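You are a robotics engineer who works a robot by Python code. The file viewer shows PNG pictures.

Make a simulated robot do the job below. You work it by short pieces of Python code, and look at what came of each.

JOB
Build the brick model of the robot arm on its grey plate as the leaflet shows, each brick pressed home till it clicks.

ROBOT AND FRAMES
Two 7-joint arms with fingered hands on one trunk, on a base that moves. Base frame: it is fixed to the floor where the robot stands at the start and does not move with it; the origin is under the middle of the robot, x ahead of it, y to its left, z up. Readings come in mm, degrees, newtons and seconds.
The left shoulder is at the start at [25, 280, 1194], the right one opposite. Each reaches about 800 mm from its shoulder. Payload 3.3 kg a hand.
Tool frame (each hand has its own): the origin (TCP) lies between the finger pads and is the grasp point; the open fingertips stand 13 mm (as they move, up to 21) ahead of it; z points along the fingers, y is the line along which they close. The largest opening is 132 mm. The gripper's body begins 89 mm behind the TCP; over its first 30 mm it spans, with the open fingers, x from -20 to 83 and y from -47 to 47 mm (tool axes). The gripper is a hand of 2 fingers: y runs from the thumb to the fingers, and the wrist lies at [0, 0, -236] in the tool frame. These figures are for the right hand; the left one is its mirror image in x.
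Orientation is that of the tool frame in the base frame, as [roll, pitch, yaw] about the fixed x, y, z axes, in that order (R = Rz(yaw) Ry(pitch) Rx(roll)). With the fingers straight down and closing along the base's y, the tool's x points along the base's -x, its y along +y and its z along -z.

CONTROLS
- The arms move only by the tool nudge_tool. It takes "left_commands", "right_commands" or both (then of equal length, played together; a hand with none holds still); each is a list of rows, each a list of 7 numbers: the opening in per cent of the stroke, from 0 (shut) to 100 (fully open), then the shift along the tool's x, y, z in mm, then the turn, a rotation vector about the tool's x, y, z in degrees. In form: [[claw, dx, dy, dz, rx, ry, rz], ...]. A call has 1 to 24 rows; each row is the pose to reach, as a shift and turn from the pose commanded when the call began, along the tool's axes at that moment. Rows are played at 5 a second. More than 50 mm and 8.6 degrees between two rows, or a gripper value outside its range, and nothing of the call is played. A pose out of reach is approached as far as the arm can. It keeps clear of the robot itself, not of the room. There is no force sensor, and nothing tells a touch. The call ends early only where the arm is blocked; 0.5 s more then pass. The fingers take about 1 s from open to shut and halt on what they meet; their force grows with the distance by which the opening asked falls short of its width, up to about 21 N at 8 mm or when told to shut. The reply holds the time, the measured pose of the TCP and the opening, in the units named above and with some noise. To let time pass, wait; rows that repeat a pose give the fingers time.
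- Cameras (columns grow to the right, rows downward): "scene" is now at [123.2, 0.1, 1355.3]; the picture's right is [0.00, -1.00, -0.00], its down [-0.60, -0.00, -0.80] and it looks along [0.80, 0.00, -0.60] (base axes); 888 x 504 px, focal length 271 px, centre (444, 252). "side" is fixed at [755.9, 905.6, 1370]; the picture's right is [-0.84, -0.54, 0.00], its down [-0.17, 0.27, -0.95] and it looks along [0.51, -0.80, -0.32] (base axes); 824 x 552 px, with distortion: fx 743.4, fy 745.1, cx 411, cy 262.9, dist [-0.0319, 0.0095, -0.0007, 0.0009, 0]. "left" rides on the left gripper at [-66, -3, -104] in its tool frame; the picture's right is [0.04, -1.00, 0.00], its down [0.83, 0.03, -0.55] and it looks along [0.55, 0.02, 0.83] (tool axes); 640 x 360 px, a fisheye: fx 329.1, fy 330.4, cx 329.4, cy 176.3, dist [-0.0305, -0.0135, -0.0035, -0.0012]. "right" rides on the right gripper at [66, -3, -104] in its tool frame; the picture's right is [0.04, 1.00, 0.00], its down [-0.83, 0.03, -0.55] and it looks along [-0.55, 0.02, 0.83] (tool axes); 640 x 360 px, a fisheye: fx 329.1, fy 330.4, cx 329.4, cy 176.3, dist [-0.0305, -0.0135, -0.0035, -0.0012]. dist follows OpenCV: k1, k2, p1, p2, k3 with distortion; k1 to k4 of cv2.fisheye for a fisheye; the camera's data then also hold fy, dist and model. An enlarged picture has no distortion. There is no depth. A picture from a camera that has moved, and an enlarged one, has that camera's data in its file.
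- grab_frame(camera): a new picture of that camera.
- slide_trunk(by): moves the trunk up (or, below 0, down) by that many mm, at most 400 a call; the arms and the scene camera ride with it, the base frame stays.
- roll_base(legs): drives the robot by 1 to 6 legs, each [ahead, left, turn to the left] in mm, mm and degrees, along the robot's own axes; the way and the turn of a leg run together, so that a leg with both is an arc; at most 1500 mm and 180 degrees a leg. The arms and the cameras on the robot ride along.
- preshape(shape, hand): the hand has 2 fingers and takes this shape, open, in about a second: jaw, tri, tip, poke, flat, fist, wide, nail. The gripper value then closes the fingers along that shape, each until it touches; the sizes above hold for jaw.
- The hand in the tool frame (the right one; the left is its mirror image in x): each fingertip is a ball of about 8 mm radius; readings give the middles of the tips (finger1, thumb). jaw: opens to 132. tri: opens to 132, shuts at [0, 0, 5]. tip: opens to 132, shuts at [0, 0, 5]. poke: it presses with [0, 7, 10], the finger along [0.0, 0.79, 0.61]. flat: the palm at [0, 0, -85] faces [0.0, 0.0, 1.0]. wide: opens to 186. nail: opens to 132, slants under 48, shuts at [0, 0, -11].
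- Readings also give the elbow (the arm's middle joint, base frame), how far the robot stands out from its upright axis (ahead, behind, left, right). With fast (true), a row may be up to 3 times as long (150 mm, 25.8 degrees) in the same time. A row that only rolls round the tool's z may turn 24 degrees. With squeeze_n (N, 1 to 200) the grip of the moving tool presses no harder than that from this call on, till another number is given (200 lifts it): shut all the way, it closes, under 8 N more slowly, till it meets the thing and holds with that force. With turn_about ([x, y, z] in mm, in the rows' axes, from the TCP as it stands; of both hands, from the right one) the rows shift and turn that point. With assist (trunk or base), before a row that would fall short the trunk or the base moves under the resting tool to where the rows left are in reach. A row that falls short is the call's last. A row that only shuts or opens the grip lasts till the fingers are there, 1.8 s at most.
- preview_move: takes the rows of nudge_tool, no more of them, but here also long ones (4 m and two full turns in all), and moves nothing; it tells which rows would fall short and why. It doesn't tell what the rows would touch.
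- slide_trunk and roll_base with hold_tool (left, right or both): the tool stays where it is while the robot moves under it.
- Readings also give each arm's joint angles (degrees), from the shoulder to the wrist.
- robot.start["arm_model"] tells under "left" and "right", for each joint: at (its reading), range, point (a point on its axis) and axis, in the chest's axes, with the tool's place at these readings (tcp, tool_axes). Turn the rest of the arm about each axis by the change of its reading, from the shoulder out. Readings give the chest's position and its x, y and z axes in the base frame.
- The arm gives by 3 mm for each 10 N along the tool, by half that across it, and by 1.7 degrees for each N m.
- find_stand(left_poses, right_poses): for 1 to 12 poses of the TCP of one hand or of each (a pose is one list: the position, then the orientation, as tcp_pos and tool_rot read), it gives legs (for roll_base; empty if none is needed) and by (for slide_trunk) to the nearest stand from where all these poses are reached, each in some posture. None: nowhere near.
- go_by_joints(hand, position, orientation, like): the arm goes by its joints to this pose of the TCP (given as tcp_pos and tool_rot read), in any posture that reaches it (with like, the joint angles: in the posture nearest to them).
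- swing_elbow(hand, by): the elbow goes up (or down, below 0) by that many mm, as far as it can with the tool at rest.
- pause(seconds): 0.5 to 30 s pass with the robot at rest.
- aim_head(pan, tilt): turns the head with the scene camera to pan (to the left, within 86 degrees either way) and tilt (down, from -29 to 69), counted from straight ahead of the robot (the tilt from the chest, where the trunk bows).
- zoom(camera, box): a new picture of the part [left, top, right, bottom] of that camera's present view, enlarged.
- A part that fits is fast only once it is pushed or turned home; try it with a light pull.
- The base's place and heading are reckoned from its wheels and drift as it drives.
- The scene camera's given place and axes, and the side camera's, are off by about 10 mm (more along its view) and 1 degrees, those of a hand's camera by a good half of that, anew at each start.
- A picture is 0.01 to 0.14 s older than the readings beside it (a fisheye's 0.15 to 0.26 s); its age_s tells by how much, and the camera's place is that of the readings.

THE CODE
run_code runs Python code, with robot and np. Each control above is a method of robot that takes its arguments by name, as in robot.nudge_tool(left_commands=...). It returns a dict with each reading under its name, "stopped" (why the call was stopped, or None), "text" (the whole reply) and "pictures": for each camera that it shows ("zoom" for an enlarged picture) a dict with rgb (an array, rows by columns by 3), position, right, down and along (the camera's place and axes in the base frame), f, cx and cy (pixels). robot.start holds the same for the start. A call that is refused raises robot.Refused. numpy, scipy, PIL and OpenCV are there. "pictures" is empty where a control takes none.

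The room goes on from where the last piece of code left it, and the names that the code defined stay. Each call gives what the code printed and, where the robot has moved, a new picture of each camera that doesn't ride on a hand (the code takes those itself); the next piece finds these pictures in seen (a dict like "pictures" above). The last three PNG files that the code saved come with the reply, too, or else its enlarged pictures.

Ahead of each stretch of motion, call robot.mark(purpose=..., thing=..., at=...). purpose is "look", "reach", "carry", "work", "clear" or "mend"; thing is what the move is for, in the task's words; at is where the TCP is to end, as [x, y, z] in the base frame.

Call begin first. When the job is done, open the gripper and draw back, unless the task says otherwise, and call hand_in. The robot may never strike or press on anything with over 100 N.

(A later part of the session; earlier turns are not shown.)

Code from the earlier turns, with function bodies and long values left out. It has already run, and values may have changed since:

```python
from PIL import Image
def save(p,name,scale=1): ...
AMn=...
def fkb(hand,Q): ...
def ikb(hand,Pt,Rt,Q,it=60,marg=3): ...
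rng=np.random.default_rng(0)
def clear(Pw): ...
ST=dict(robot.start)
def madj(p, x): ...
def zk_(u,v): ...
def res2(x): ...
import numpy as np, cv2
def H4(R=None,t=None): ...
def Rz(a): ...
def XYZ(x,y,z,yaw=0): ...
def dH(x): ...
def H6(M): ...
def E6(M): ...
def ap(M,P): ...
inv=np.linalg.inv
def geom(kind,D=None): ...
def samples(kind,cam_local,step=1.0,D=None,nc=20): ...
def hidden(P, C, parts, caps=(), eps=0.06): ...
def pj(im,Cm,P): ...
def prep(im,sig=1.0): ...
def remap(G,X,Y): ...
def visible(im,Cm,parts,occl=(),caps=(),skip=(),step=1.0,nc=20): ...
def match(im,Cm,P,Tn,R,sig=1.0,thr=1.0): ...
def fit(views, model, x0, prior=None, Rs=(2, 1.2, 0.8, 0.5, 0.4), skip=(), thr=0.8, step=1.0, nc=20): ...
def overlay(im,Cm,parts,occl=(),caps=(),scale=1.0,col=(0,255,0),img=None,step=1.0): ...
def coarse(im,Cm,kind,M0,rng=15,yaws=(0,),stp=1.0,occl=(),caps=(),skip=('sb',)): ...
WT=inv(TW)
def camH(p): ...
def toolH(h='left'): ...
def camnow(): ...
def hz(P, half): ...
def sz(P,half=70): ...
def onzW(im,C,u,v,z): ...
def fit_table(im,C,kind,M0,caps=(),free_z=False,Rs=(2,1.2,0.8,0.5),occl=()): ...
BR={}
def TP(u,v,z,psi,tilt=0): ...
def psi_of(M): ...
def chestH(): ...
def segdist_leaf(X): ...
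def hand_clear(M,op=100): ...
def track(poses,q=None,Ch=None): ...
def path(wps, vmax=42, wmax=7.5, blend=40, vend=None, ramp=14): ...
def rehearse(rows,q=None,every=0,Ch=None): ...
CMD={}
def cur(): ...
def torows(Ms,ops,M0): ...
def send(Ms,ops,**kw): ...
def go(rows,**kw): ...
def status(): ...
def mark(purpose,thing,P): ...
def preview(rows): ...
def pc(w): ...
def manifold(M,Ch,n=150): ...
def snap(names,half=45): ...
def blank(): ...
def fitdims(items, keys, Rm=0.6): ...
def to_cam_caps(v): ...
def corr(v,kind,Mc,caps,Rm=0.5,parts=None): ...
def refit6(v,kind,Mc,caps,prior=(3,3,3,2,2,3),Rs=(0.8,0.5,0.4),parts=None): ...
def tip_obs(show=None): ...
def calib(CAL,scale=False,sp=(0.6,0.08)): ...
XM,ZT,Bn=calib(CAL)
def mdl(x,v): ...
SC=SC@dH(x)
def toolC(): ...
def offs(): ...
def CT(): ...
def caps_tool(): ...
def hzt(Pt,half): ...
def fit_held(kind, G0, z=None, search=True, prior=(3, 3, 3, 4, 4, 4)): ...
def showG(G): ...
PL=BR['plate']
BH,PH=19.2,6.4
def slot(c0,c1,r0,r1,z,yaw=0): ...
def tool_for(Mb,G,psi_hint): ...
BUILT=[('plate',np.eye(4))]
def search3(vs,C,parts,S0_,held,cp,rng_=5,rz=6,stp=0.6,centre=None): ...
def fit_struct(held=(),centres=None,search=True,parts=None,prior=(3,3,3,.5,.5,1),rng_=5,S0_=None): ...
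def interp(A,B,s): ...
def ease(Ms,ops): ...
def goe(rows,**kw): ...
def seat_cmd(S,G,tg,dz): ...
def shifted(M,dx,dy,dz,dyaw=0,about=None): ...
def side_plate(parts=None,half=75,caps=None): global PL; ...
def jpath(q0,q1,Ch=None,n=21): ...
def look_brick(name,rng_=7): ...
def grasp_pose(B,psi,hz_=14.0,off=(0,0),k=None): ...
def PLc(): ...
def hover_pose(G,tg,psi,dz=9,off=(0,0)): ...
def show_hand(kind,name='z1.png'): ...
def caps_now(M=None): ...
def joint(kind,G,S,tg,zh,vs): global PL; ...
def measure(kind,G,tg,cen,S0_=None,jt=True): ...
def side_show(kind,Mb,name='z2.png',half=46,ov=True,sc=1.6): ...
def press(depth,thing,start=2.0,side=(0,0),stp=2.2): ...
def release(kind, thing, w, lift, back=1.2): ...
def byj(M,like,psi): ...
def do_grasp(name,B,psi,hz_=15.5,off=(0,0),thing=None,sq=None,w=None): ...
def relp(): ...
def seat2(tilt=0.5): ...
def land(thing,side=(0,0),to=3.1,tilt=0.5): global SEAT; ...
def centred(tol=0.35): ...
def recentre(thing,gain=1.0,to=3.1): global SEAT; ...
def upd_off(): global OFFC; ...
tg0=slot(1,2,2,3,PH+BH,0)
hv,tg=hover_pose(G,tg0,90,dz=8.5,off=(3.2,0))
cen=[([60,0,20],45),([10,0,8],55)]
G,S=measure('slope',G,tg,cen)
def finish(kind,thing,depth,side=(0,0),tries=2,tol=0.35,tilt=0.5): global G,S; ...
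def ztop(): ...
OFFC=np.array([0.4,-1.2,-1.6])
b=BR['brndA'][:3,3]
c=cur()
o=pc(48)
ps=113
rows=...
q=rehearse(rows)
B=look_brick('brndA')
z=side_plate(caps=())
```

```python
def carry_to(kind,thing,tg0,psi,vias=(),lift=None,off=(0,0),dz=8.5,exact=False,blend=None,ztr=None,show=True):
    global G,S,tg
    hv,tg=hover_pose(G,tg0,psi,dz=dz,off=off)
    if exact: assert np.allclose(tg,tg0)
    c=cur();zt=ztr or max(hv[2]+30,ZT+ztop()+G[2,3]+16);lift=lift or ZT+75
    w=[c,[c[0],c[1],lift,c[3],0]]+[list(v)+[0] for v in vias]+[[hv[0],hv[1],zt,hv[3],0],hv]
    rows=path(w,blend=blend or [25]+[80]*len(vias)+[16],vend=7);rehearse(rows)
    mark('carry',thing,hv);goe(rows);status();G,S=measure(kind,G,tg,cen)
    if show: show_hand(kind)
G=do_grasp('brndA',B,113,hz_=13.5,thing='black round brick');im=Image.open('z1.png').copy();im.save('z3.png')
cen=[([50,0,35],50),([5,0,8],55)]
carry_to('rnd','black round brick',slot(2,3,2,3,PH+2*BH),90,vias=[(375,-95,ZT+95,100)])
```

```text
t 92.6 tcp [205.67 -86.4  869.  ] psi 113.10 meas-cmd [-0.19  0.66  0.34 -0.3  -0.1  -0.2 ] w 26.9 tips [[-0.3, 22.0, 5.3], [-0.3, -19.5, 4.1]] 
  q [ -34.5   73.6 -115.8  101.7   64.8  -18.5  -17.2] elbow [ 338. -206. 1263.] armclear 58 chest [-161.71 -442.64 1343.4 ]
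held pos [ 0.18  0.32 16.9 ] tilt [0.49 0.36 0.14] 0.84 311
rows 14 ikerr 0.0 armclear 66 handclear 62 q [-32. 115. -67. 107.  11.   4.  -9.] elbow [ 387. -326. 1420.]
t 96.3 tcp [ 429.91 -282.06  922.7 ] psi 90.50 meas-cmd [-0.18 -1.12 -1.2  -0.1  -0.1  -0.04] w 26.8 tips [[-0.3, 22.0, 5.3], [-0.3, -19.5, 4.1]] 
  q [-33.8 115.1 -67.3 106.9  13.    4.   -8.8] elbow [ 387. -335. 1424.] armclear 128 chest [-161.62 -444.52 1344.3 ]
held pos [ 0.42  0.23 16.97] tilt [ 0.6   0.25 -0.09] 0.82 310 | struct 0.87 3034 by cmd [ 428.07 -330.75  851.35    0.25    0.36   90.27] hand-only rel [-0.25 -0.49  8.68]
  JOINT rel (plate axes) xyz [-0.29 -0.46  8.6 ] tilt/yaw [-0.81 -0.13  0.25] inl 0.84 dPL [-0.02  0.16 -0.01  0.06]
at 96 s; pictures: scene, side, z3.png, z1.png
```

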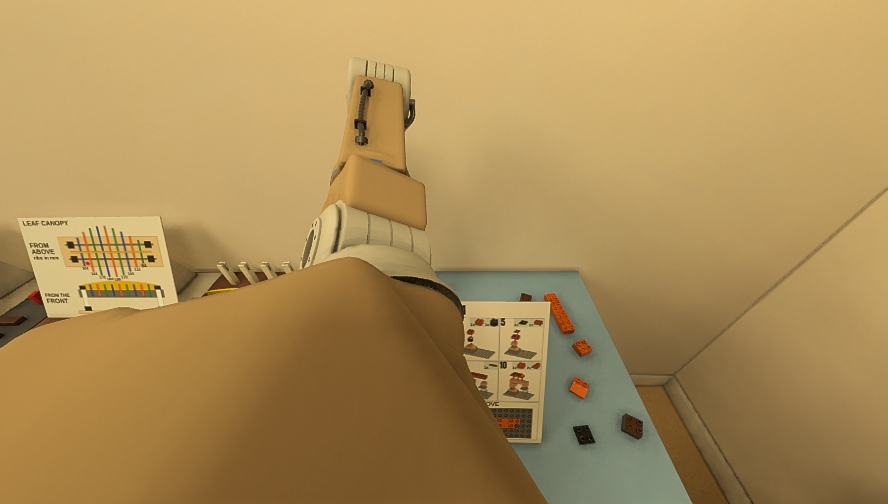

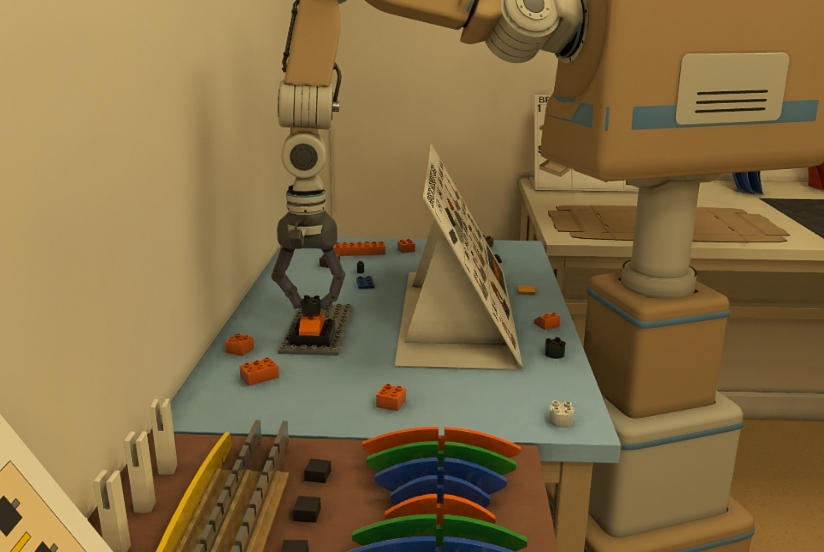

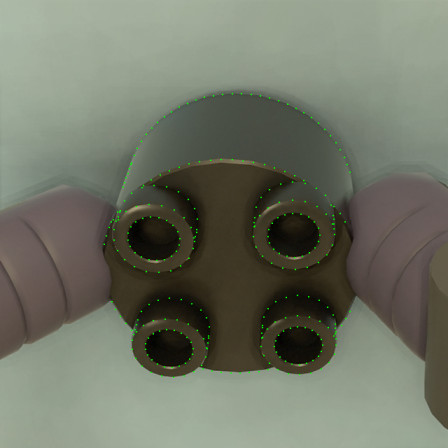

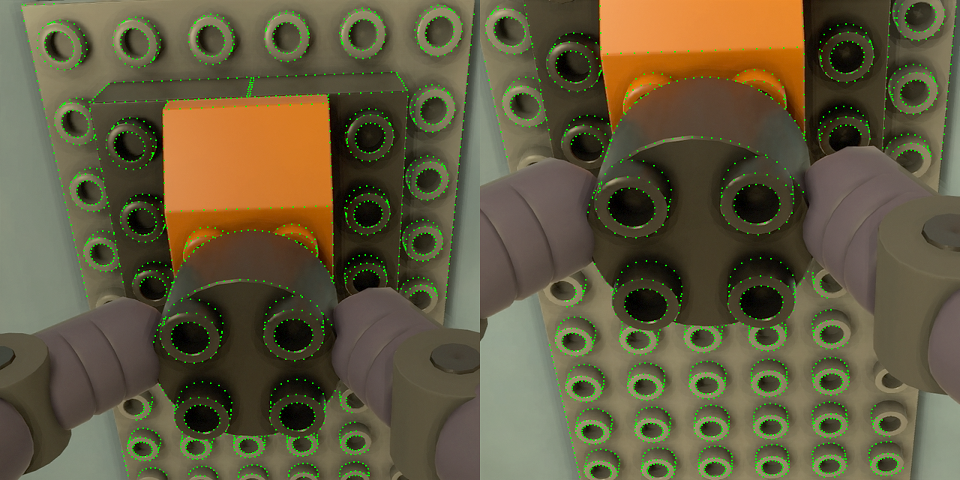

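```python
finish('rnd','black round brick',6.5)
```

```text
t 97.8 tcp [ 428.19 -282.48  917.5 ] psi 90.40 meas-cmd [ 0.48  0.24 -1.5  -0.2   0.04 -0.2 ] w 26.8 tips [[-0.3, 22.0, 5.3], [-0.3, -19.5, 4.1]] 
  q [-33.9 114.  -66.9 105.7  13.    4.8  -9. ] elbow [ 389. -331. 1416.] armclear 129 chest [-161.89 -444.6  1344.3 ]
held pos [ 0.51  0.38 17.04] tilt [0.4  0.21 0.01] 0.82 310 | struct 0.87 2980 by cmd [ 428.2  -330.33  850.9     0.02   -0.03   90.31] hand-only rel [-0.17  0.03  3.25]
  JOINT rel (plate axes) xyz [ 0.04 -0.01  3.52] tilt/yaw [-0.03  0.12 -0.14] inl 0.85 dPL [-0.2  -0.61  0.27  0.09]
t 99.5 tcp [ 427.58 -282.13  911.4 ] psi 90.40 meas-cmd [ 0.14  0.88 -4.99 -0.1   0.04 -0.2 ] w 27.8 tips [[-0.6, 20.8, 4.5], [-0.3, -19.5, 4.1]] 
  q [-34.2 112.7 -65.9 104.5  12.1   4.9  -9.2] elbow [ 390. -328. 1407.] armclear 129 chest [-162.72 -445.06 1344.5 ]
held pos [ 0.47  0.55 15.36] tilt [-0.16  0.17  0.  ] 0.83 306 | struct 0.88 3097 by cmd [ 427.94 -330.46  846.28    0.11    0.     90.34] hand-only rel [-0.03 -0.02 -0.03]
  JOINT rel (plate axes) xyz [ 0.12 -0.03  0.14] tilt/yaw [ 0.47  0.1  -0.21] inl 0.85 dPL [0.01 0.12 0.01 0.06]
at 100 s; pictures: scene, side, z2.png
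```

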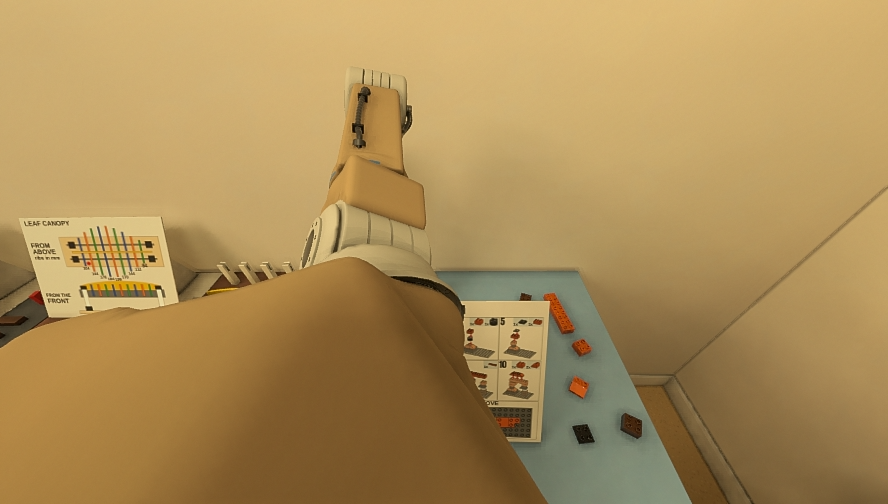

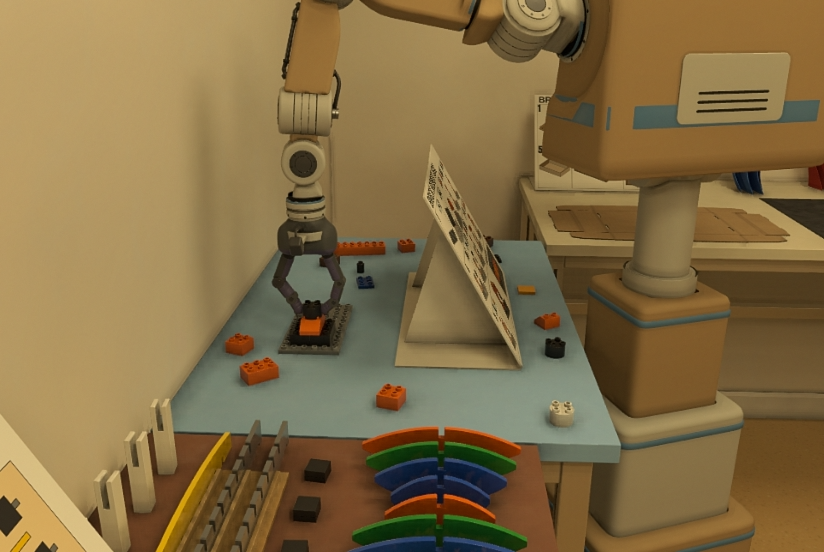

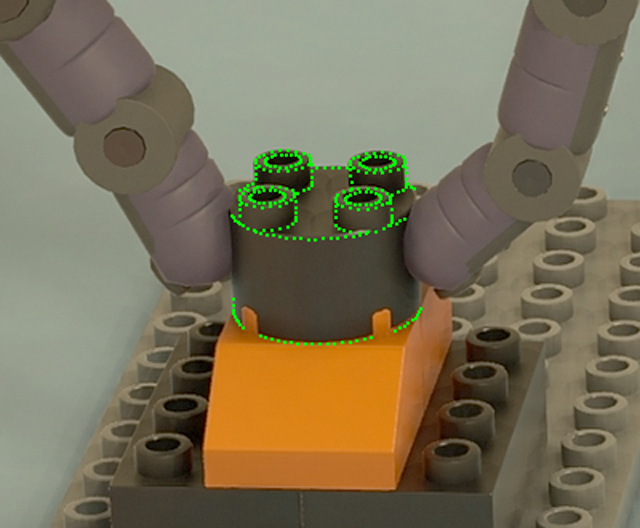

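```python
def status():
    M=toolH();q=np.array(ST['left_joint angles']);P=ap(chestH(),fkb('left',q[None])[2][0])
    print('t',ST['clock'],'tcp',np.round(M[:3,3],1),'dev',np.round(H6(inv(CMD['M'])@M)[:3],1),'w',ST['left_grip_width'],'q',np.round(q).astype(int),'clear %.0f'%clear(P[None])[0])
def reach(name,thing,ps,w,up,vias=(),hz0=46,blend=None,check=True,run=True):
    b=BR[name][:3,3]+OFFC*[1,1,0];c=cur();o=pc(w)
    rows=path([c,[c[0],c[1],up,c[3],c[4]]]+[list(v)+[o] for v in vias]+[[b[0],b[1],ZT+hz0+28,ps,o],[b[0],b[1],ZT+hz0,ps,o]],blend=blend or [14]+[80]*len(vias)+[22],vend=10);q=rehearse(rows)
    r2=path([rows[-1],[b[0],b[1],ZT+16,ps,o]]);rehearse(r2,q)
    if check:
        rr=np.vstack([rows,r2]);st=int(np.ceil(len(rr)/24));rr=list(rr[::-1][::st][::-1])
        t=robot.preview_move(left_commands=torows([TP(*r[:4],r[5]) for r in rr],[r[4] for r in rr],CMD['M']))['text']
        if not t.startswith('every row'): print(t);raise RuntimeError('preview')
    if not run: return rows
    mark('reach',thing,[b[0],b[1],ZT+20]);goe(rows);status();return look_brick(name)
release('rnd','black round brick',48,40)
B=reach('o2x2B','orange 2x2 brick',72.7,48,ZT+100,vias=[(385,-130,ZT+90,80)])
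G=do_grasp('o2x2B',B,72.7,hz_=14,thing='orange 2x2 brick');Image.open('z1.png').save('z3.png')
cen=[([48,0,50],50),([5,0,8],55)]
carry_to('2x2','orange 2x2 brick',slot(2,3,2,3,PH+3*BH),90,vias=[(385,-130,ZT+105,80)])
```

```text
rows 11 ikerr 0.0 armclear 61 handclear 65 q [ -34.   87. -112.  101.   57.   -8.  -48.] elbow [ 369. -236. 1315.]
rows 3 ikerr 0.0 armclear 60 handclear 68 q [ -32.   83. -110.   96.   53.   -9.  -45.] elbow [ 363. -229. 1297.]
t 104.1 tcp [285.8 -90.3 899.6] dev [-0.1  0.9 -0.7] w 49.9 q [ -34   87 -113  101   58   -8  -48] clear 64
o2x2B inl 0.88 405 by cmd [287.83 -89.82 850.87  -0.29   0.19  72.44] stored [286.17 -89.39 852.9   72.74]
t 106.7 tcp [288.8 -89.1 870.3] dev [-0.9 -0.8 -0.4] w 30.4 q [ -32   83 -111   96   54   -9  -46] clear 64
held pos [ 0.69 -0.56 17.85] tilt [-0.37  0.22 -0.19] 0.88 371
rows 12 ikerr 0.0 armclear 61 handclear 66 q [-34. 119. -70. 110.  16.   5.  -8.] elbow [ 386. -343. 1436.]
t 109.8 tcp [ 426.7 -282.5  942.6] dev [ 0.4  0.8 -0.9] w 30.2 q [-36 120 -70 109  19   5  -8] clear 135
held pos [ 0.6  -0.49 17.82] tilt [-0.04  0.13 -0.23] 0.84 368 | struct 0.87 2838 by cmd [ 429.28 -330.41  850.92    0.05   -0.1    90.67] hand-only rel [-0.12  0.82  8.83]
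  JOINT rel (plate axes) xyz [-0.11  0.73  8.78] tilt/yaw [ 0.    0.25 -0.05] inl 0.83 dPL [ 0.67 -0.19 -0.02 -0.12]
at 110 s; pictures: scene, side, z3.png, z1.png
```

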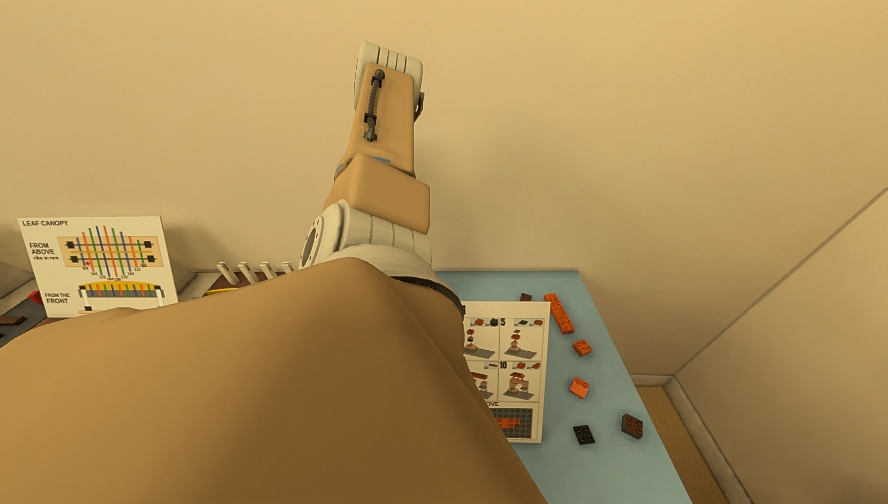

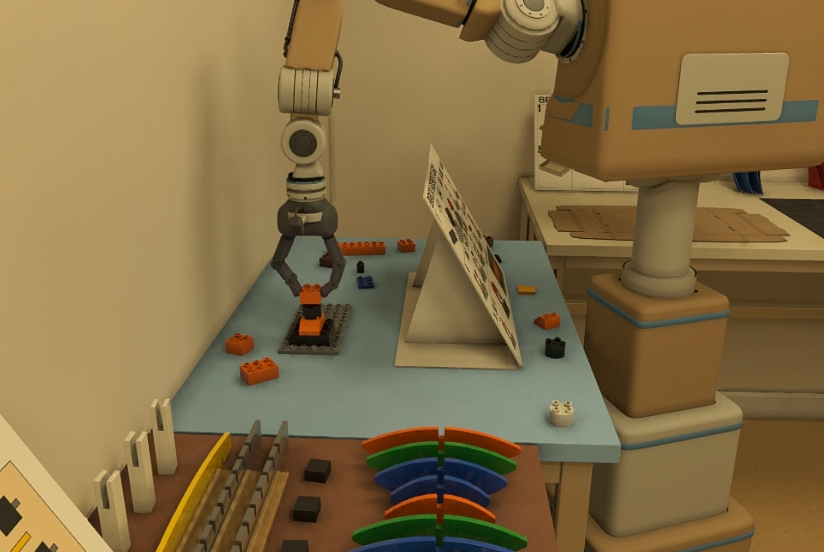

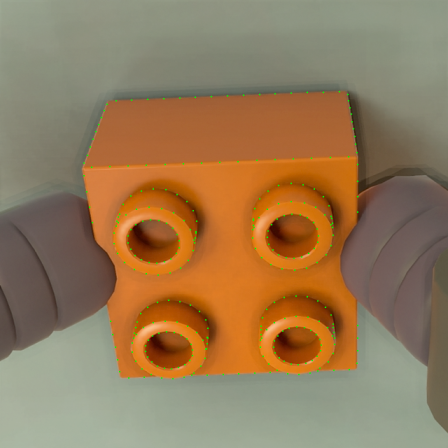

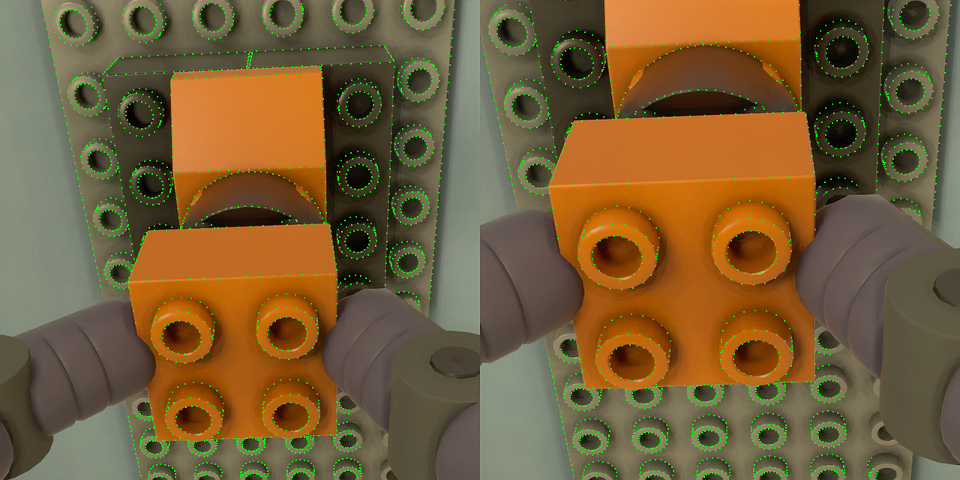

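```python
finish('2x2','orange 2x2 brick',6.5)
```

```text
t 111.3 tcp [ 428.5 -281.1  937.2] dev [-0.9 -0.3 -1.2] w 30.3 q [-36 118 -69 109  18   5  -8] clear 133
held pos [ 0.66 -0.53 17.58] tilt [ 0.04  0.51 -0.21] 0.83 369 | struct 0.88 2903 by cmd [ 429.12 -330.52  850.9     0.02   -0.12   90.71] hand-only rel [ 0.08 -0.19  3.39]
  JOINT rel (plate axes) xyz [ 0.12 -0.25  3.52] tilt/yaw [-0.09  0.51 -0.02] inl 0.86 dPL [-0.27  0.12 -0.01 -0.04]
t 113.0 tcp [ 428.6 -283.4  931.3] dev [ 1.4 -0.4 -4.9] w 31.6 q [-37 117 -68 108  17   5  -8] clear 131
held pos [ 0.62 -0.25 16.21] tilt [-0.34  0.26 -0.24] 0.86 372 | struct 0.88 2993 by cmd [ 428.86 -330.4   846.16    0.11   -0.17   90.77] hand-only rel [ 0.03 -0.11 -0.14]
  JOINT rel (plate axes) xyz [ 0.13 -0.2   0.09] tilt/yaw [ 0.2   0.25 -0.03] inl 0.86 dPL [-0.03  0.07  0.    0.01]
at 113 s; pictures: scene, side, z2.png
```

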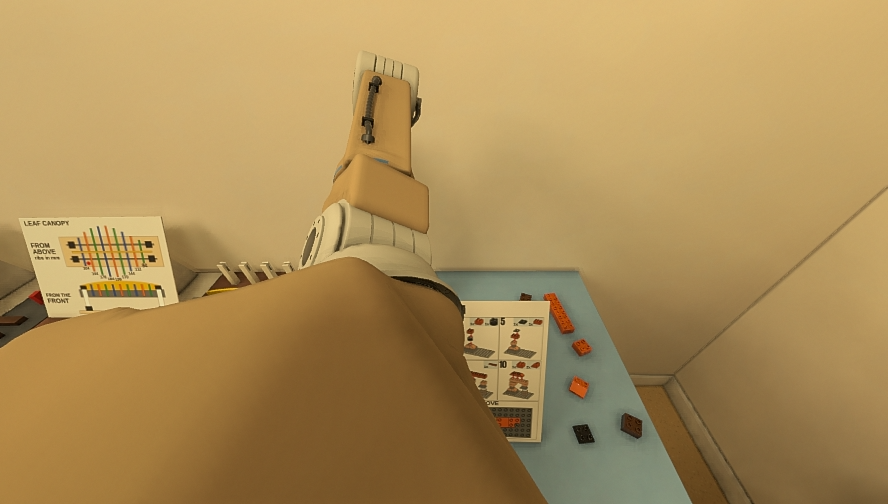

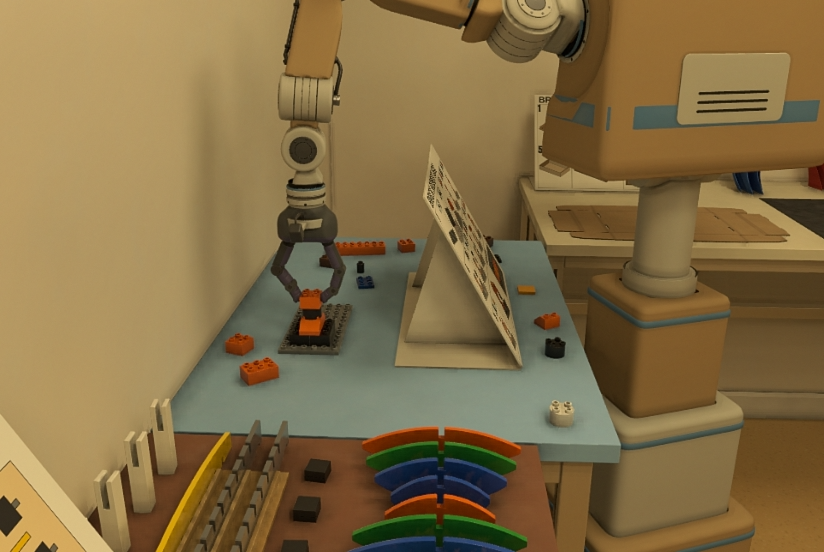

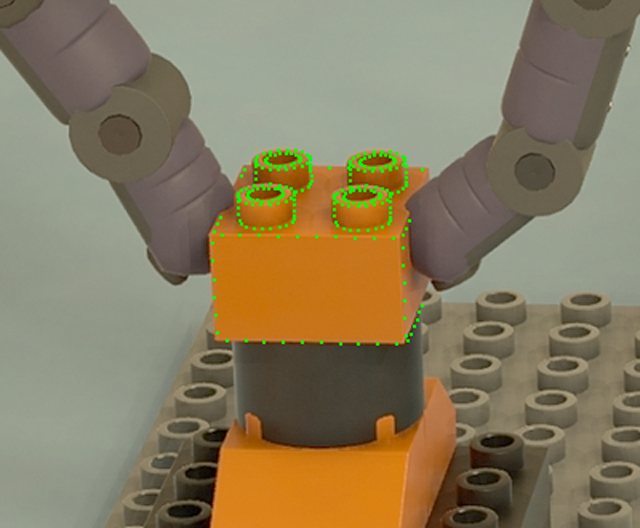

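```python
release('2x2','orange 2x2 brick',48,40)
B=reach('o2x3','orange 2x3 brick',36.5,48,ZT+122,vias=[(455,-205,ZT+116,62)],blend=[12,40,22])
G=do_grasp('o2x3',B,36.5,hz_=14,off=(7.5,0),thing='orange 2x3 brick');Image.open('z1.png').save('z3.png')
assert G[0,3]>5
cen=[([48,0,65],50),([0,0,8],55)]
carry_to('2x3','orange 2x3 brick',slot(2,4,2,3,PH+4*BH),90,lift=ZT+125,blend=[55,16])
```

```text
rows 12 ikerr 0.0 armclear 85 handclear 55 q [-39.  97. -82.  72.  33.  21. -59.] elbow [ 385. -272. 1347.]
rows 3 ikerr 0.0 armclear 85 handclear 55 q [-37.  92. -77.  67.  26.  22. -62.] elbow [ 380. -259. 1325.]
t 117.6 tcp [ 484.7 -154.8  898.9] dev [0.4 0.4 0. ] w 49.1 q [-38  97 -83  72  34  21 -59] clear 86
o2x3 inl 0.87 550 by cmd [ 486.37 -155.82  850.44    0.04    0.01   36.47] stored [ 484.87 -153.71  852.9    36.53]
t 120.3 tcp [ 492.  -150.9  869.3] dev [0.  0.6 0.1] w 27.5 q [-36  91 -80  64  28  24 -61] clear 80
held pos [ 7.64 -1.46 17.56] tilt [-0.24 -0.14  0.24] 0.79 514
rows 14 ikerr 0.0 armclear 78 handclear 48 q [-39. 124. -71. 112.  23.   6.  -5.] elbow [ 382. -367. 1445.]
t 123.8 tcp [ 426.8 -283.3  961.2] dev [ 0.2  0.1 -0.6] w 27.5 q [-40 124 -72 112  25   6  -6] clear 140
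held pos [ 7.51 -1.36 17.25] tilt [ 0.17 -0.28  0.12] 0.86 517 | struct 0.88 2226 by cmd [ 429.05 -331.59  851.67    0.12    0.35   90.64] hand-only rel [0.4  0.39 8.7 ]
  JOINT rel (plate axes) xyz [0.56 0.15 8.94] tilt/yaw [-0.3  -0.7   0.09] inl 0.85 dPL [ 0.06  0.02 -0.11  0.06]
at 124 s; pictures: scene, side, z3.png, z1.png
```

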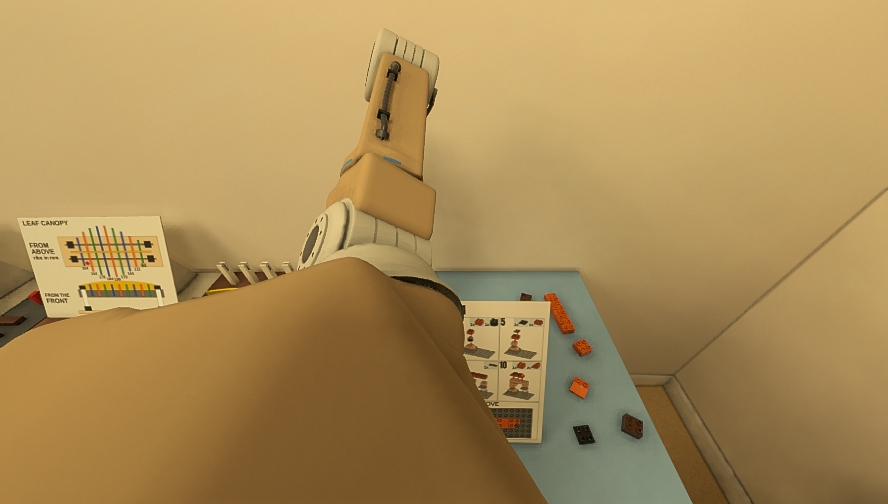

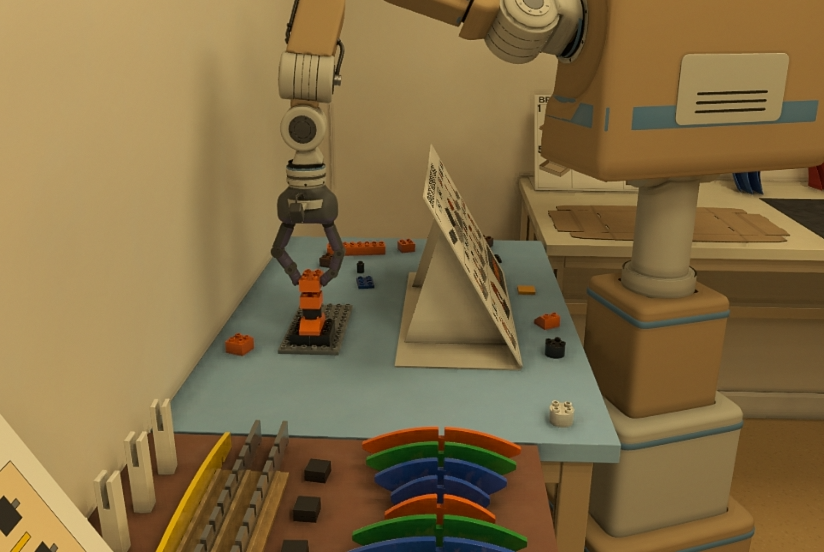

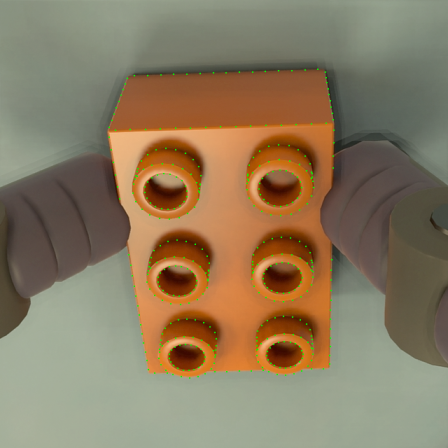

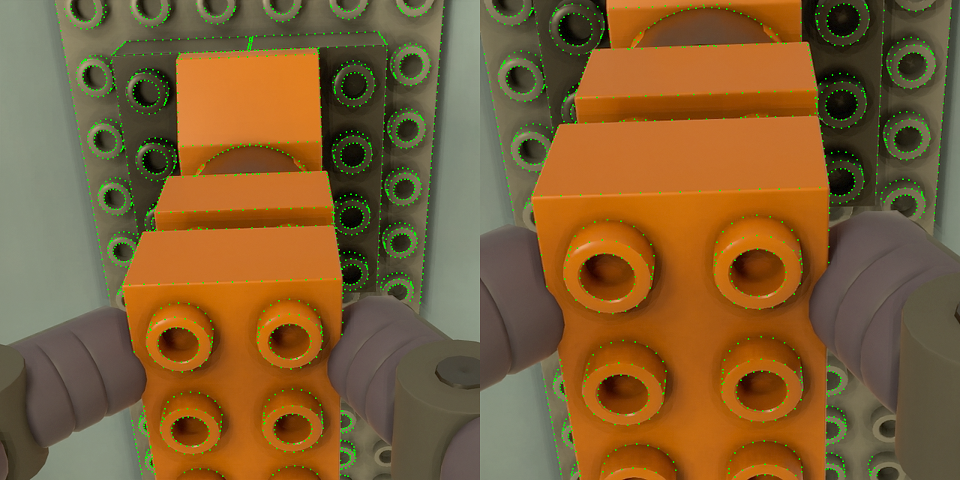

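```python
finish('2x3','orange 2x3 brick',6.5,tol=0.45)
```

```text
t 125.3 tcp [ 427.9 -283.2  955. ] dev [-0.4 -0.7 -0.3] w 27.5 q [-40 123 -71 111  24   6  -6] clear 138
held pos [ 7.56 -1.24 17.15] tilt [ 0.16 -0.25  0.15] 0.88 516 | struct 0.87 2314 by cmd [ 428.49 -331.82  851.33    0.21    0.26   90.63] hand-only rel [ 0.13 -0.08  3.23]
  JOINT rel (plate axes) xyz [ 0.31 -0.24  3.53] tilt/yaw [-0.19 -0.22 -0.04] inl 0.85 dPL [-0.35 -0.49  0.1   0.11]
t 127.0 tcp [ 427.3 -283.6  949.9] dev [-0.  -0.2 -4.8] w 29.0 q [-40 122 -70 110  24   6  -6] clear 137
held pos [ 7.62 -0.89 15.42] tilt [-0.29  0.19  0.13] 0.87 513 | struct 0.87 2242 by cmd [ 427.93 -332.03  846.7     0.36    0.34   90.65] hand-only rel [ 0.2  -0.09  0.06]
  JOINT rel (plate axes) xyz [ 0.37 -0.18  0.28] tilt/yaw [ 0.11  0.1  -0.05] inl 0.86 dPL [ 0.05 -0.21  0.02 -0.02]
at 127 s; pictures: scene, side, z2.png
```

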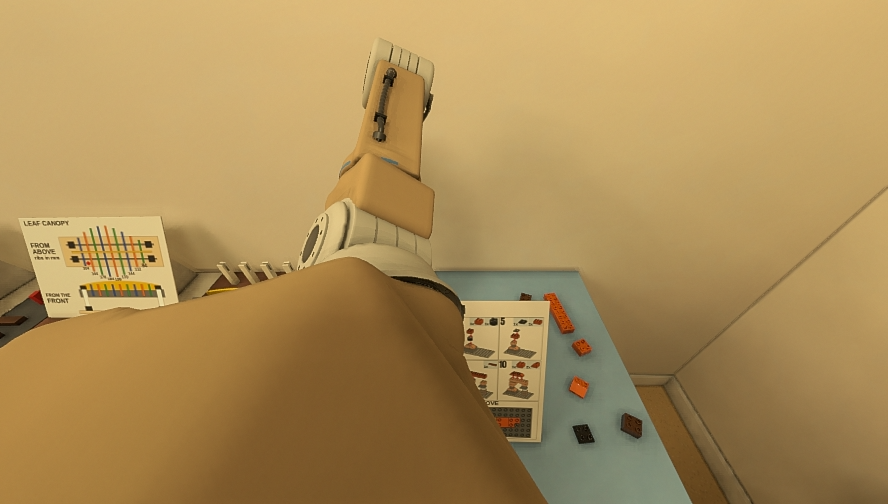

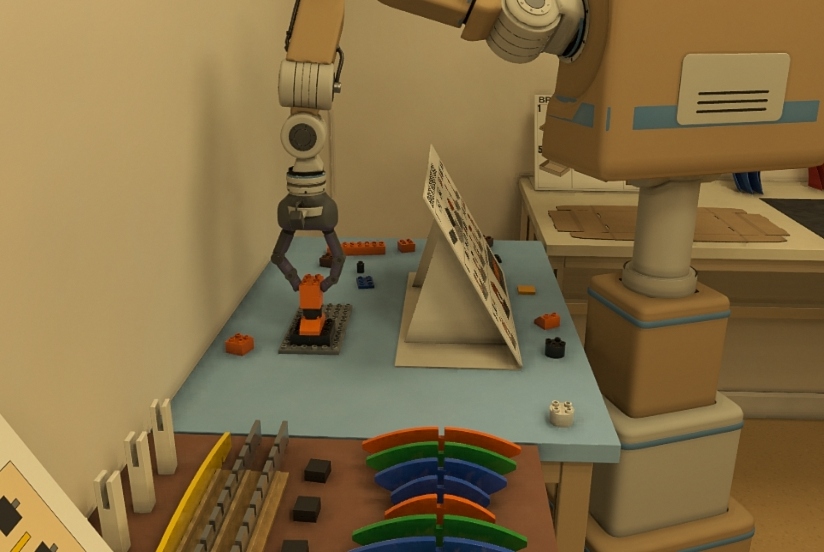

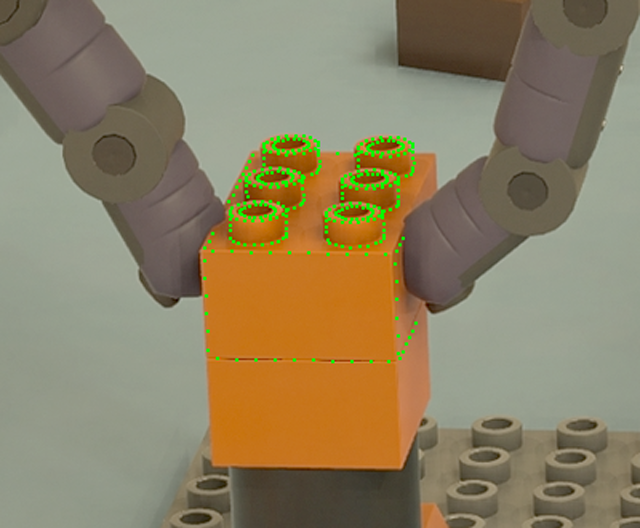

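```python
release('2x3','orange 2x3 brick',46,40);status()
for n in ('bplate','brownB','tile'):
    z=robot.zoom(camera='scene',box=[520,390,680,470])['pictures']['zoom'] if n=='bplate' else z
BR['bplate']=XYZ(113,-710.5,ZT,7.2);BR['tile']=XYZ(60,-529,ZT,0);BR['brownB']=XYZ(127,-812,ZT,61.4)
c=cur();o=pc(44);b=BR['bplate'][:3,3]
rows=path([c,[c[0],c[1],ZT+140,c[3],o],[400,-745,ZT+125,94,o],[b[0]+10,-745,ZT+85,97,o],[b[0],b[1],ZT+55,97,o],[b[0],b[1],ZT+14,97,o]],blend=[14,130,40,20],vend=10);q=rehearse(rows,every=2);preview(rows);blank()
```

```text
t 128.6 tcp [ 426.9 -283.9  950.1] dev [0.3 0.2 0.3] w 48.0 q [-40 122 -70 110  24   5  -6] clear 138
rows 22 ikerr 142.8 armclear 18 handclear 42 q [-65. 146.  20. 120. -12.  -5.  53.] elbow [ 334. -532. 1423.]
    [ 427. -284.  964.   91.] [-40. 125. -72. 112.  25.   6.  -5.] 0 142
    [ 424. -330.  991.   91.] [-39. 134. -67. 118.  22.   7.   1.] 0 146
    [ 419. -414.  989.   92.] [-44. 141. -50. 118.  14.   7.  15.] 0 147
    [ 415. -497.  986.   92.] [-48. 146. -33. 113.   5.  10.  28.] 0 141
    [ 410. -581.  983.   93.] [-52. 146. -14. 103.  -9.  17.  35.] 0 136
    [ 399. -663.  980.   93.] [-62. 146.   8.  89. -25.  24.  36.] 0 131
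    [ 349. -728.  971.   94.] [-65. 146.  22.  90. -33.  18.  40.] 24 111
    [ 269. -745.  959.   95.] [-65. 146.  29. 102. -33.   9.  49.] 47 78
    [ 186. -745.  947.   96.] [-65. 146.  33. 112. -31.   3.  56.] 74 63
    [ 118. -726.  922.   97.] [-65. 146.  26. 113. -17.   6.  51.] 117 47
    [ 113. -710.  877.   97.] [-65. 146.  20. 119. -12.  -4.  52.] 137 20
preview: every row is in reach
at 129 s; pictures: scene, side
```

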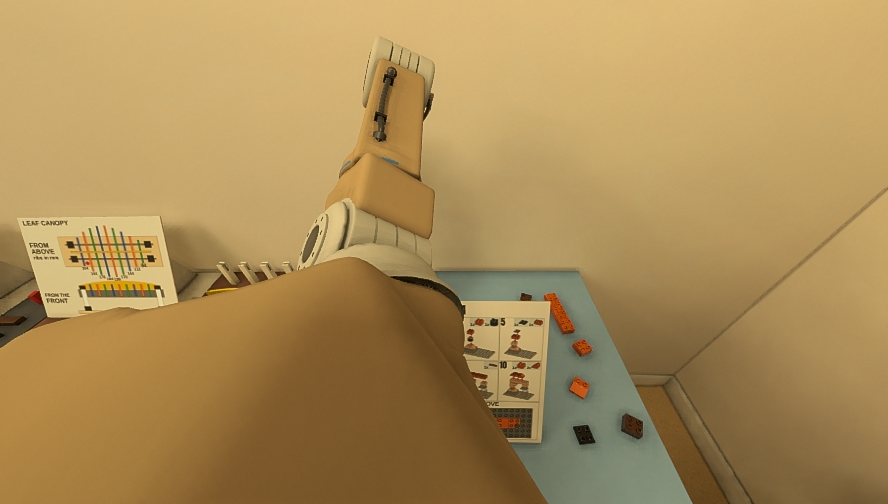

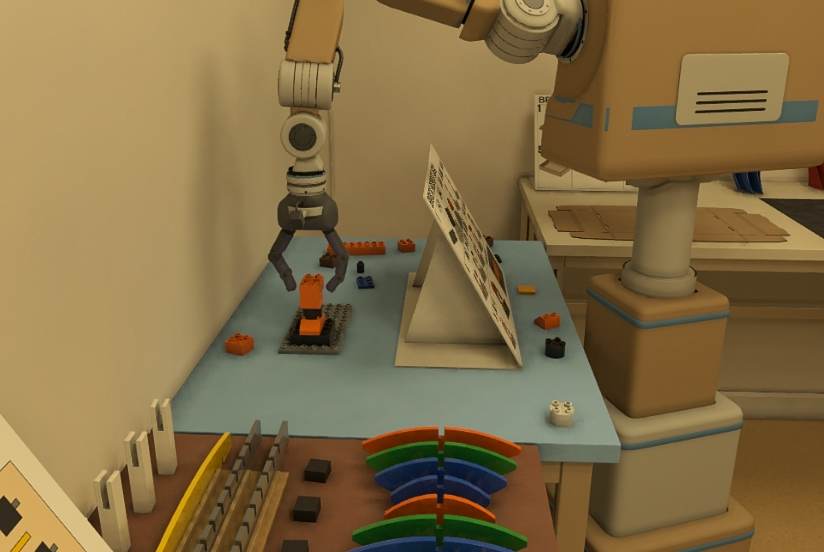

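```python
c=cur();q0=rehearse(path([c,[c[0],c[1],ZT+150,c[3],c[4]]]))
for P,ps in (((420,-430,ZT+150),92),((410,-560,ZT+140),93),((390,-690,ZT+130),94)):
    Q,El,cl=manifold(TP(*P,ps),chestH(),400);k=(Q[:,2]<-60)&(cl>50)&(Q[:,0]>0)&(Q[:,4]<0);Q=Q[k];o_=np.argsort(Q[:,0])
    for i in o_[np.linspace(0,len(o_)-1,4).astype(int)]:
        j=jpath(q0,Q[i]);print(np.round(P),np.round(Q[i]),{a_:round(float(x)) for a_,x in j.items() if a_!='X'},'mid',np.round(j['X'][10]),'q1',np.round(j['X'][4]))
        rehearse(path([[*P,ps,o],[380,-745,ZT+120,94,o],[b[0]+10,-745,ZT+85,97,o],[b[0],b[1],ZT+55,97,o],[b[0],b[1],ZT+14,97,o]],blend=[100,40,20]),Q[i])
```

```text
rows 3 ikerr 0.0 armclear 142 handclear 122 q [-37. 131. -78. 116.  28.  10.  -5.] elbow [ 369. -383. 1477.]
[ 420. -430. 1003.] [ 40. 103. -60. 115. -68.   1.  -3.] {'dev': 43, 'zmin': 961, 'arm': 135, 'hand': 115, 'tilt': 2} mid [ 414. -337.  962.] q1 [ 423. -294.  981.]
rows 17 ikerr 0.0 armclear 38 handclear 44 q [ 66.  19. -95.  85. -75. -21.  51.] elbow [ 259. -586. 1227.]
[ 420. -430. 1003.] [ 67. 101. -81. 114. -76.  -2.  -4.] {'dev': 49, 'zmin': 956, 'arm': 131, 'hand': 113, 'tilt': 3} mid [ 414. -322.  958.] q1 [ 428. -284.  984.]
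rows 17 ikerr 0.0 armclear 38 handclear 44 q [ 66.  19. -95.  85. -75. -21.  51.] elbow [ 259. -586. 1227.]
[ 420. -430. 1003.] [ 83. 101. -93. 114. -80.  -3.  -5.] {'dev': 55, 'zmin': 952, 'arm': 127, 'hand': 112, 'tilt': 4} mid [ 412. -314.  956.] q1 [ 431. -277.  987.]
rows 17 ikerr 0.0 armclear 39 handclear 44 q [ 67.  19. -95.  85. -75. -21.  51.] elbow [ 259. -586. 1228.]
[ 420. -430. 1003.] [ 90. 101. -99. 114. -82.  -4.  -5.] {'dev': 58, 'zmin': 950, 'arm': 125, 'hand': 112, 'tilt': 4} mid [ 411. -311.  954.] q1 [ 433. -274.  988.]
rows 17 ikerr 0.0 armclear 47 handclear 44 q [  69.   18. -100.   85.  -72.  -18.   53.] elbow [ 259. -591. 1238.]
[ 410. -560.  993.] [ 82.  76. -91. 100. -82.  -3.   7.] {'dev': 110, 'zmin': 894, 'arm': 114, 'hand': 106, 'tilt': 8} mid [ 394. -351.  900.] q1 [ 424. -277.  962.]
rows 14 ikerr 0.0 armclear 38 handclear 44 q [ 66.  19. -95.  85. -75. -21.  51.] elbow [ 259. -586. 1227.]
[ 410. -560.  993.] [ 83.  76. -91. 100. -82.  -3.   7.] {'dev': 111, 'zmin': 893, 'arm': 114, 'hand': 106, 'tilt': 8} mid [ 394. -350.  899.] q1 [ 424. -276.  962.]
rows 14 ikerr 0.0 armclear 38 handclear 44 q [ 66.  19. -95.  85. -75. -21.  51.] elbow [ 259. -586. 1227.]
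[ 410. -560.  993.] [ 118.   71. -139.  102.  -66.    4.   12.] {'dev': 163, 'zmin': 871, 'arm': 86, 'hand': 90, 'tilt': 19} mid [ 331. -355.  878.] q1 [ 407. -262.  961.]
rows 14 ikerr 0.0 armclear 84 handclear 44 q [  82.   13. -123.   89.  -55.   -7.   63.] elbow [ 246. -616. 1289.]
[ 410. -560.  993.] [ 122.   69. -145.  103.  -64.    5.   12.] {'dev': 172, 'zmin': 868, 'arm': 81, 'hand': 86, 'tilt': 21} mid [ 321. -358.  875.] q1 [ 403. -261.  960.]
rows 14 ikerr 0.0 armclear 88 handclear 44 q [  84.   12. -126.   90.  -53.   -6.   65.] elbow [ 242. -619. 1295.]
[ 390. -690.  983.] [ 84.  49. -92.  70. -82.  -2.   5.] {'dev': 168, 'zmin': 828, 'arm': 109, 'hand': 108, 'tilt': 9} mid [ 410. -375.  838.] q1 [ 437. -269.  938.]
rows 12 ikerr 0.0 armclear 38 handclear 43 q [ 66.  19. -95.  85. -75. -21.  51.] elbow [ 259. -586. 1227.]
[ 390. -690.  983.] [ 85.  49. -95.  71. -80.  -0.   6.] {'dev': 170, 'zmin': 827, 'arm': 108, 'hand': 107, 'tilt': 10} mid [ 403. -374.  837.] q1 [ 434. -268.  938.]
rows 12 ikerr 0.0 armclear 39 handclear 43 q [ 67.  19. -95.  85. -75. -21.  51.] elbow [ 259. -586. 1228.]
[ 390. -690.  983.] [ 102.   45. -129.   78.  -62.   14.   17.] {'dev': 203, 'zmin': 818, 'arm': 93, 'hand': 93, 'tilt': 22} mid [ 326. -376.  828.] q1 [ 405. -260.  937.]
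rows 12 ikerr 0.0 armclear 77 handclear 43 q [  80.   15. -119.   89.  -59.   -9.   61.] elbow [ 250. -611. 1279.]
[ 390. -690.  983.] [ 109.   41. -145.   81.  -50.   20.   24.] {'dev': 229, 'zmin': 817, 'arm': 77, 'hand': 85, 'tilt': 29} mid [ 283. -384.  825.] q1 [ 388. -259.  934.]
rows 12 ikerr 0.0 armclear 94 handclear 43 q [  86.   11. -130.   90.  -49.   -4.   67.] elbow [ 236. -624. 1305.]
at 129 s; pictures: none, as the robot has not moved
```

```python
def manifold(M,Ch,n=150,mincl=15):
    m=AMn['left'];Mc=inv(Ch)@M;rg=m['rg'].copy();Q0=rng.uniform(rg[:,0],rg[:,1],(n,7));m['rg'][6]=[-720,720]
    Q,e,P=ikb('left',np.tile(Mc[:3,3],(n,1)),np.tile(Mc[:3,:3],(n,1,1)),Q0,50,marg=2);m['rg'][:]=rg
    Q[:,6]=(Q[:,6]+180)%360-180;Pw=ap(Ch,P);cl=clear(Pw);k=(e<1)&(cl>mincl);return Q[k],Pw[k,3],cl[k]
Q,El,cl=manifold(TP(b[0],b[1],ZT+14,97),chestH(),400,-200);o_=np.argsort(np.sign(Q[:,1]-90)*1000+Q[:,4])
for i in o_[np.linspace(0,len(o_)-1,14).astype(int)]: print('    ',np.round(Q[i]),np.round(El[i]),round(cl[i]))
for v1,z1,v2,z2 in ((-380,140,-440,130),(-400,135,-480,125),(-400,135,-520,125),(-440,130,-520,120)):
    q0=track([TP(*r[:4]) for r in path([c,[c[0],c[1],ZT+140,c[3],o],[425,v1,ZT+z1,92,o]],blend=14)])[-1][0]
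    Q,El,cl=manifold(TP(430,v2,ZT+z2,92),chestH(),400);k=(Q[:,2]<-60)&(cl>50)&(Q[:,0]>60)&(Q[:,4]<0);Q=Q[k];o_=np.argsort(Q[:,0]);print(v1,np.round(q0))
    for i in o_[np.linspace(0,len(o_)-1,3).astype(int)]:
        j=jpath(q0,Q[i]);print('  ',v2,np.round(Q[i]),{a_:round(float(x)) for a_,x in j.items() if a_!='X'},'mid',np.round(j['X'][10]),'vmax',round(j['X'][:,1].max()))
```

```text
[ 61.  19. -85.  83. -81. -27.  48.] [ 256. -575. 1206.] 21
     [ 62.  19. -87.  83. -80. -26.  48.] [ 257. -578. 1211.] 26
     [ 63.  19. -90.  84. -78. -24.  49.] [ 258. -580. 1216.] 30
     [ 65.  19. -93.  84. -76. -22.  51.] [ 259. -584. 1223.] 35
     [  69.   18. -100.   85.  -72.  -19.   53.] [ 259. -590. 1237.] 46
     [  74.   17. -108.   87.  -66.  -14.   56.] [ 257. -600. 1256.] 61
     [  13.  -15.    6.   89.  -58. -108.  -49.] [  72. -471. 1074.] 22
     [  86.   11. -130.   90.  -49.   -4.   67.] [ 237. -624. 1304.] 94
     [  11.  -11.   -1.   92.  -42. -106.  -59.] [  81. -458. 1068.] 28
     [   9.   -8.   -8.   93.  -25. -105.  -69.] [  92. -449. 1065.] 35
     [  11.   -1.  -25.   94.   14. -105.  -92.] [ 120. -445. 1063.] 23
     [  17.    3.  -40.   90.   49. -107. -113.] [ 143. -463. 1071.] 7
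     [  23.    5.  -51.   85.   74. -112. -128.] [ 158. -486. 1083.] 0
     [  25.    6.  -53.   84.   78. -113. -130.] [ 160. -490. 1085.] -1
-380 [-42. 138. -57. 118.  17.   7.  10.]
   -440 [ 60.  98. -79. 109. -71.  -2.  -6.] {'dev': 51, 'zmin': 968, 'arm': 129, 'hand': 103, 'tilt': 6} mid [ 457. -349.  983.] vmax -345
   -440 [  90.   98. -103.  109.  -77.   -4.   -7.] {'dev': 74, 'zmin': 956, 'arm': 127, 'hand': 96, 'tilt': 8} mid [ 456. -325.  980.] vmax -320
   -440 [ 113.   99. -122.  108.  -82.   -7.   -9.] {'dev': 93, 'zmin': 944, 'arm': 124, 'hand': 89, 'tilt': 10} mid [ 452. -308.  974.] vmax -300
-400 [-43. 139. -52. 117.  15.   7.  13.]
   -480 [ 61.  90. -76. 105. -76.  -4.  -3.] {'dev': 62, 'zmin': 955, 'arm': 124, 'hand': 94, 'tilt': 7} mid [ 466. -365.  974.] vmax -360
   -480 [ 111.   90. -125.  105.  -76.   -4.   -3.] {'dev': 96, 'zmin': 927, 'arm': 126, 'hand': 88, 'tilt': 9} mid [ 444. -329.  956.] vmax -317
   -480 [ 130.   90. -145.  105.  -75.   -4.   -3.] {'dev': 107, 'zmin': 912, 'arm': 114, 'hand': 86, 'tilt': 10} mid [ 428. -323.  943.] vmax -303
-400 [-43. 139. -52. 117.  15.   7.  13.]
   -520 [ 61.  82. -71.  99. -81.  -6.  -2.] {'dev': 63, 'zmin': 943, 'arm': 117, 'hand': 90, 'tilt': 7} mid [ 470. -377.  960.] vmax -366
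   -520 [ 106.   81. -123.  101.  -72.   -1.    1.] {'dev': 85, 'zmin': 911, 'arm': 124, 'hand': 93, 'tilt': 8} mid [ 434. -347.  937.] vmax -327
   -520 [ 123.   78. -145.  101.  -66.    1.    3.] {'dev': 109, 'zmin': 895, 'arm': 108, 'hand': 97, 'tilt': 13} mid [ 404. -349.  919.] vmax -317
-440 [-47. 142. -44. 115.  11.   8.  19.]
   -520 [ 60.  82. -71.  98. -80.  -6.  -2.] {'dev': 92, 'zmin': 948, 'arm': 111, 'hand': 72, 'tilt': 10} mid [ 489. -386.  974.] vmax -383
   -520 [ 112.   80. -132.  101.  -69.   -0.    1.] {'dev': 122, 'zmin': 908, 'arm': 113, 'hand': 75, 'tilt': 10} mid [ 445. -349.  942.] vmax -334
   -520 [ 121.   78. -145.  101.  -65.    1.    2.] {'dev': 123, 'zmin': 898, 'arm': 114, 'hand': 77, 'tilt': 13} mid [ 426. -350.  930.] vmax -328
at 129 s; pictures: none, as the robot has not moved
```

```python
rows=path([c,[c[0],c[1],ZT+140,c[3],o],[400,-745,ZT+130,94,o],[190,-745,ZT+105,96,o]],blend=[14,130],vend=18);preview(rows)
mark('reach','thin black 2x2 plate',[b[0],b[1],ZT+14]);t0=ST['clock'];go(rows);status();print(len(rows),ST['clock']-t0,ap(WT,ST['left_elbow']),chestH()[:3,3])
rows=path([cur(),[b[0]+10,-735,ZT+80,97,o],[b[0],b[1],ZT+50,97,o],[b[0],b[1],ZT+14,97,o]],blend=[40,20],vend=10);q=rehearse(rows,every=2);preview(rows);blank()
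```

```text
preview: every row is in reach
t 135.3 tcp [ 189.6 -744.8  957.4] dev [-0.2  0.4  0.5] w 44.7 q [  87   27 -106   89  -73   -2   48] clear 111
18 6.700000000000017 [ 297.3  -584.73 1325.6 ] [-161.78 -447.07 1346.4 ]
rows 7 ikerr 0.0 armclear 64 handclear 44 q [  74.   17. -110.   87.  -65.  -14.   57.] elbow [ 257. -602. 1260.]
    [ 180. -743.  954.   96.] [  87.   25. -106.   88.  -73.   -3.   49.] 0 114
    [ 131. -734.  933.   97.] [  83.   20. -106.   91.  -72.   -7.   58.] 0 110
    [ 113. -711.  890.   97.] [  77.   18. -108.   91.  -68.  -13.   60.] 0 78
    [ 113. -710.  867.   97.] [  74.   17. -110.   87.  -65.  -14.   57.] 0 64
preview: every row is in reach
at 135 s; pictures: scene, side
```

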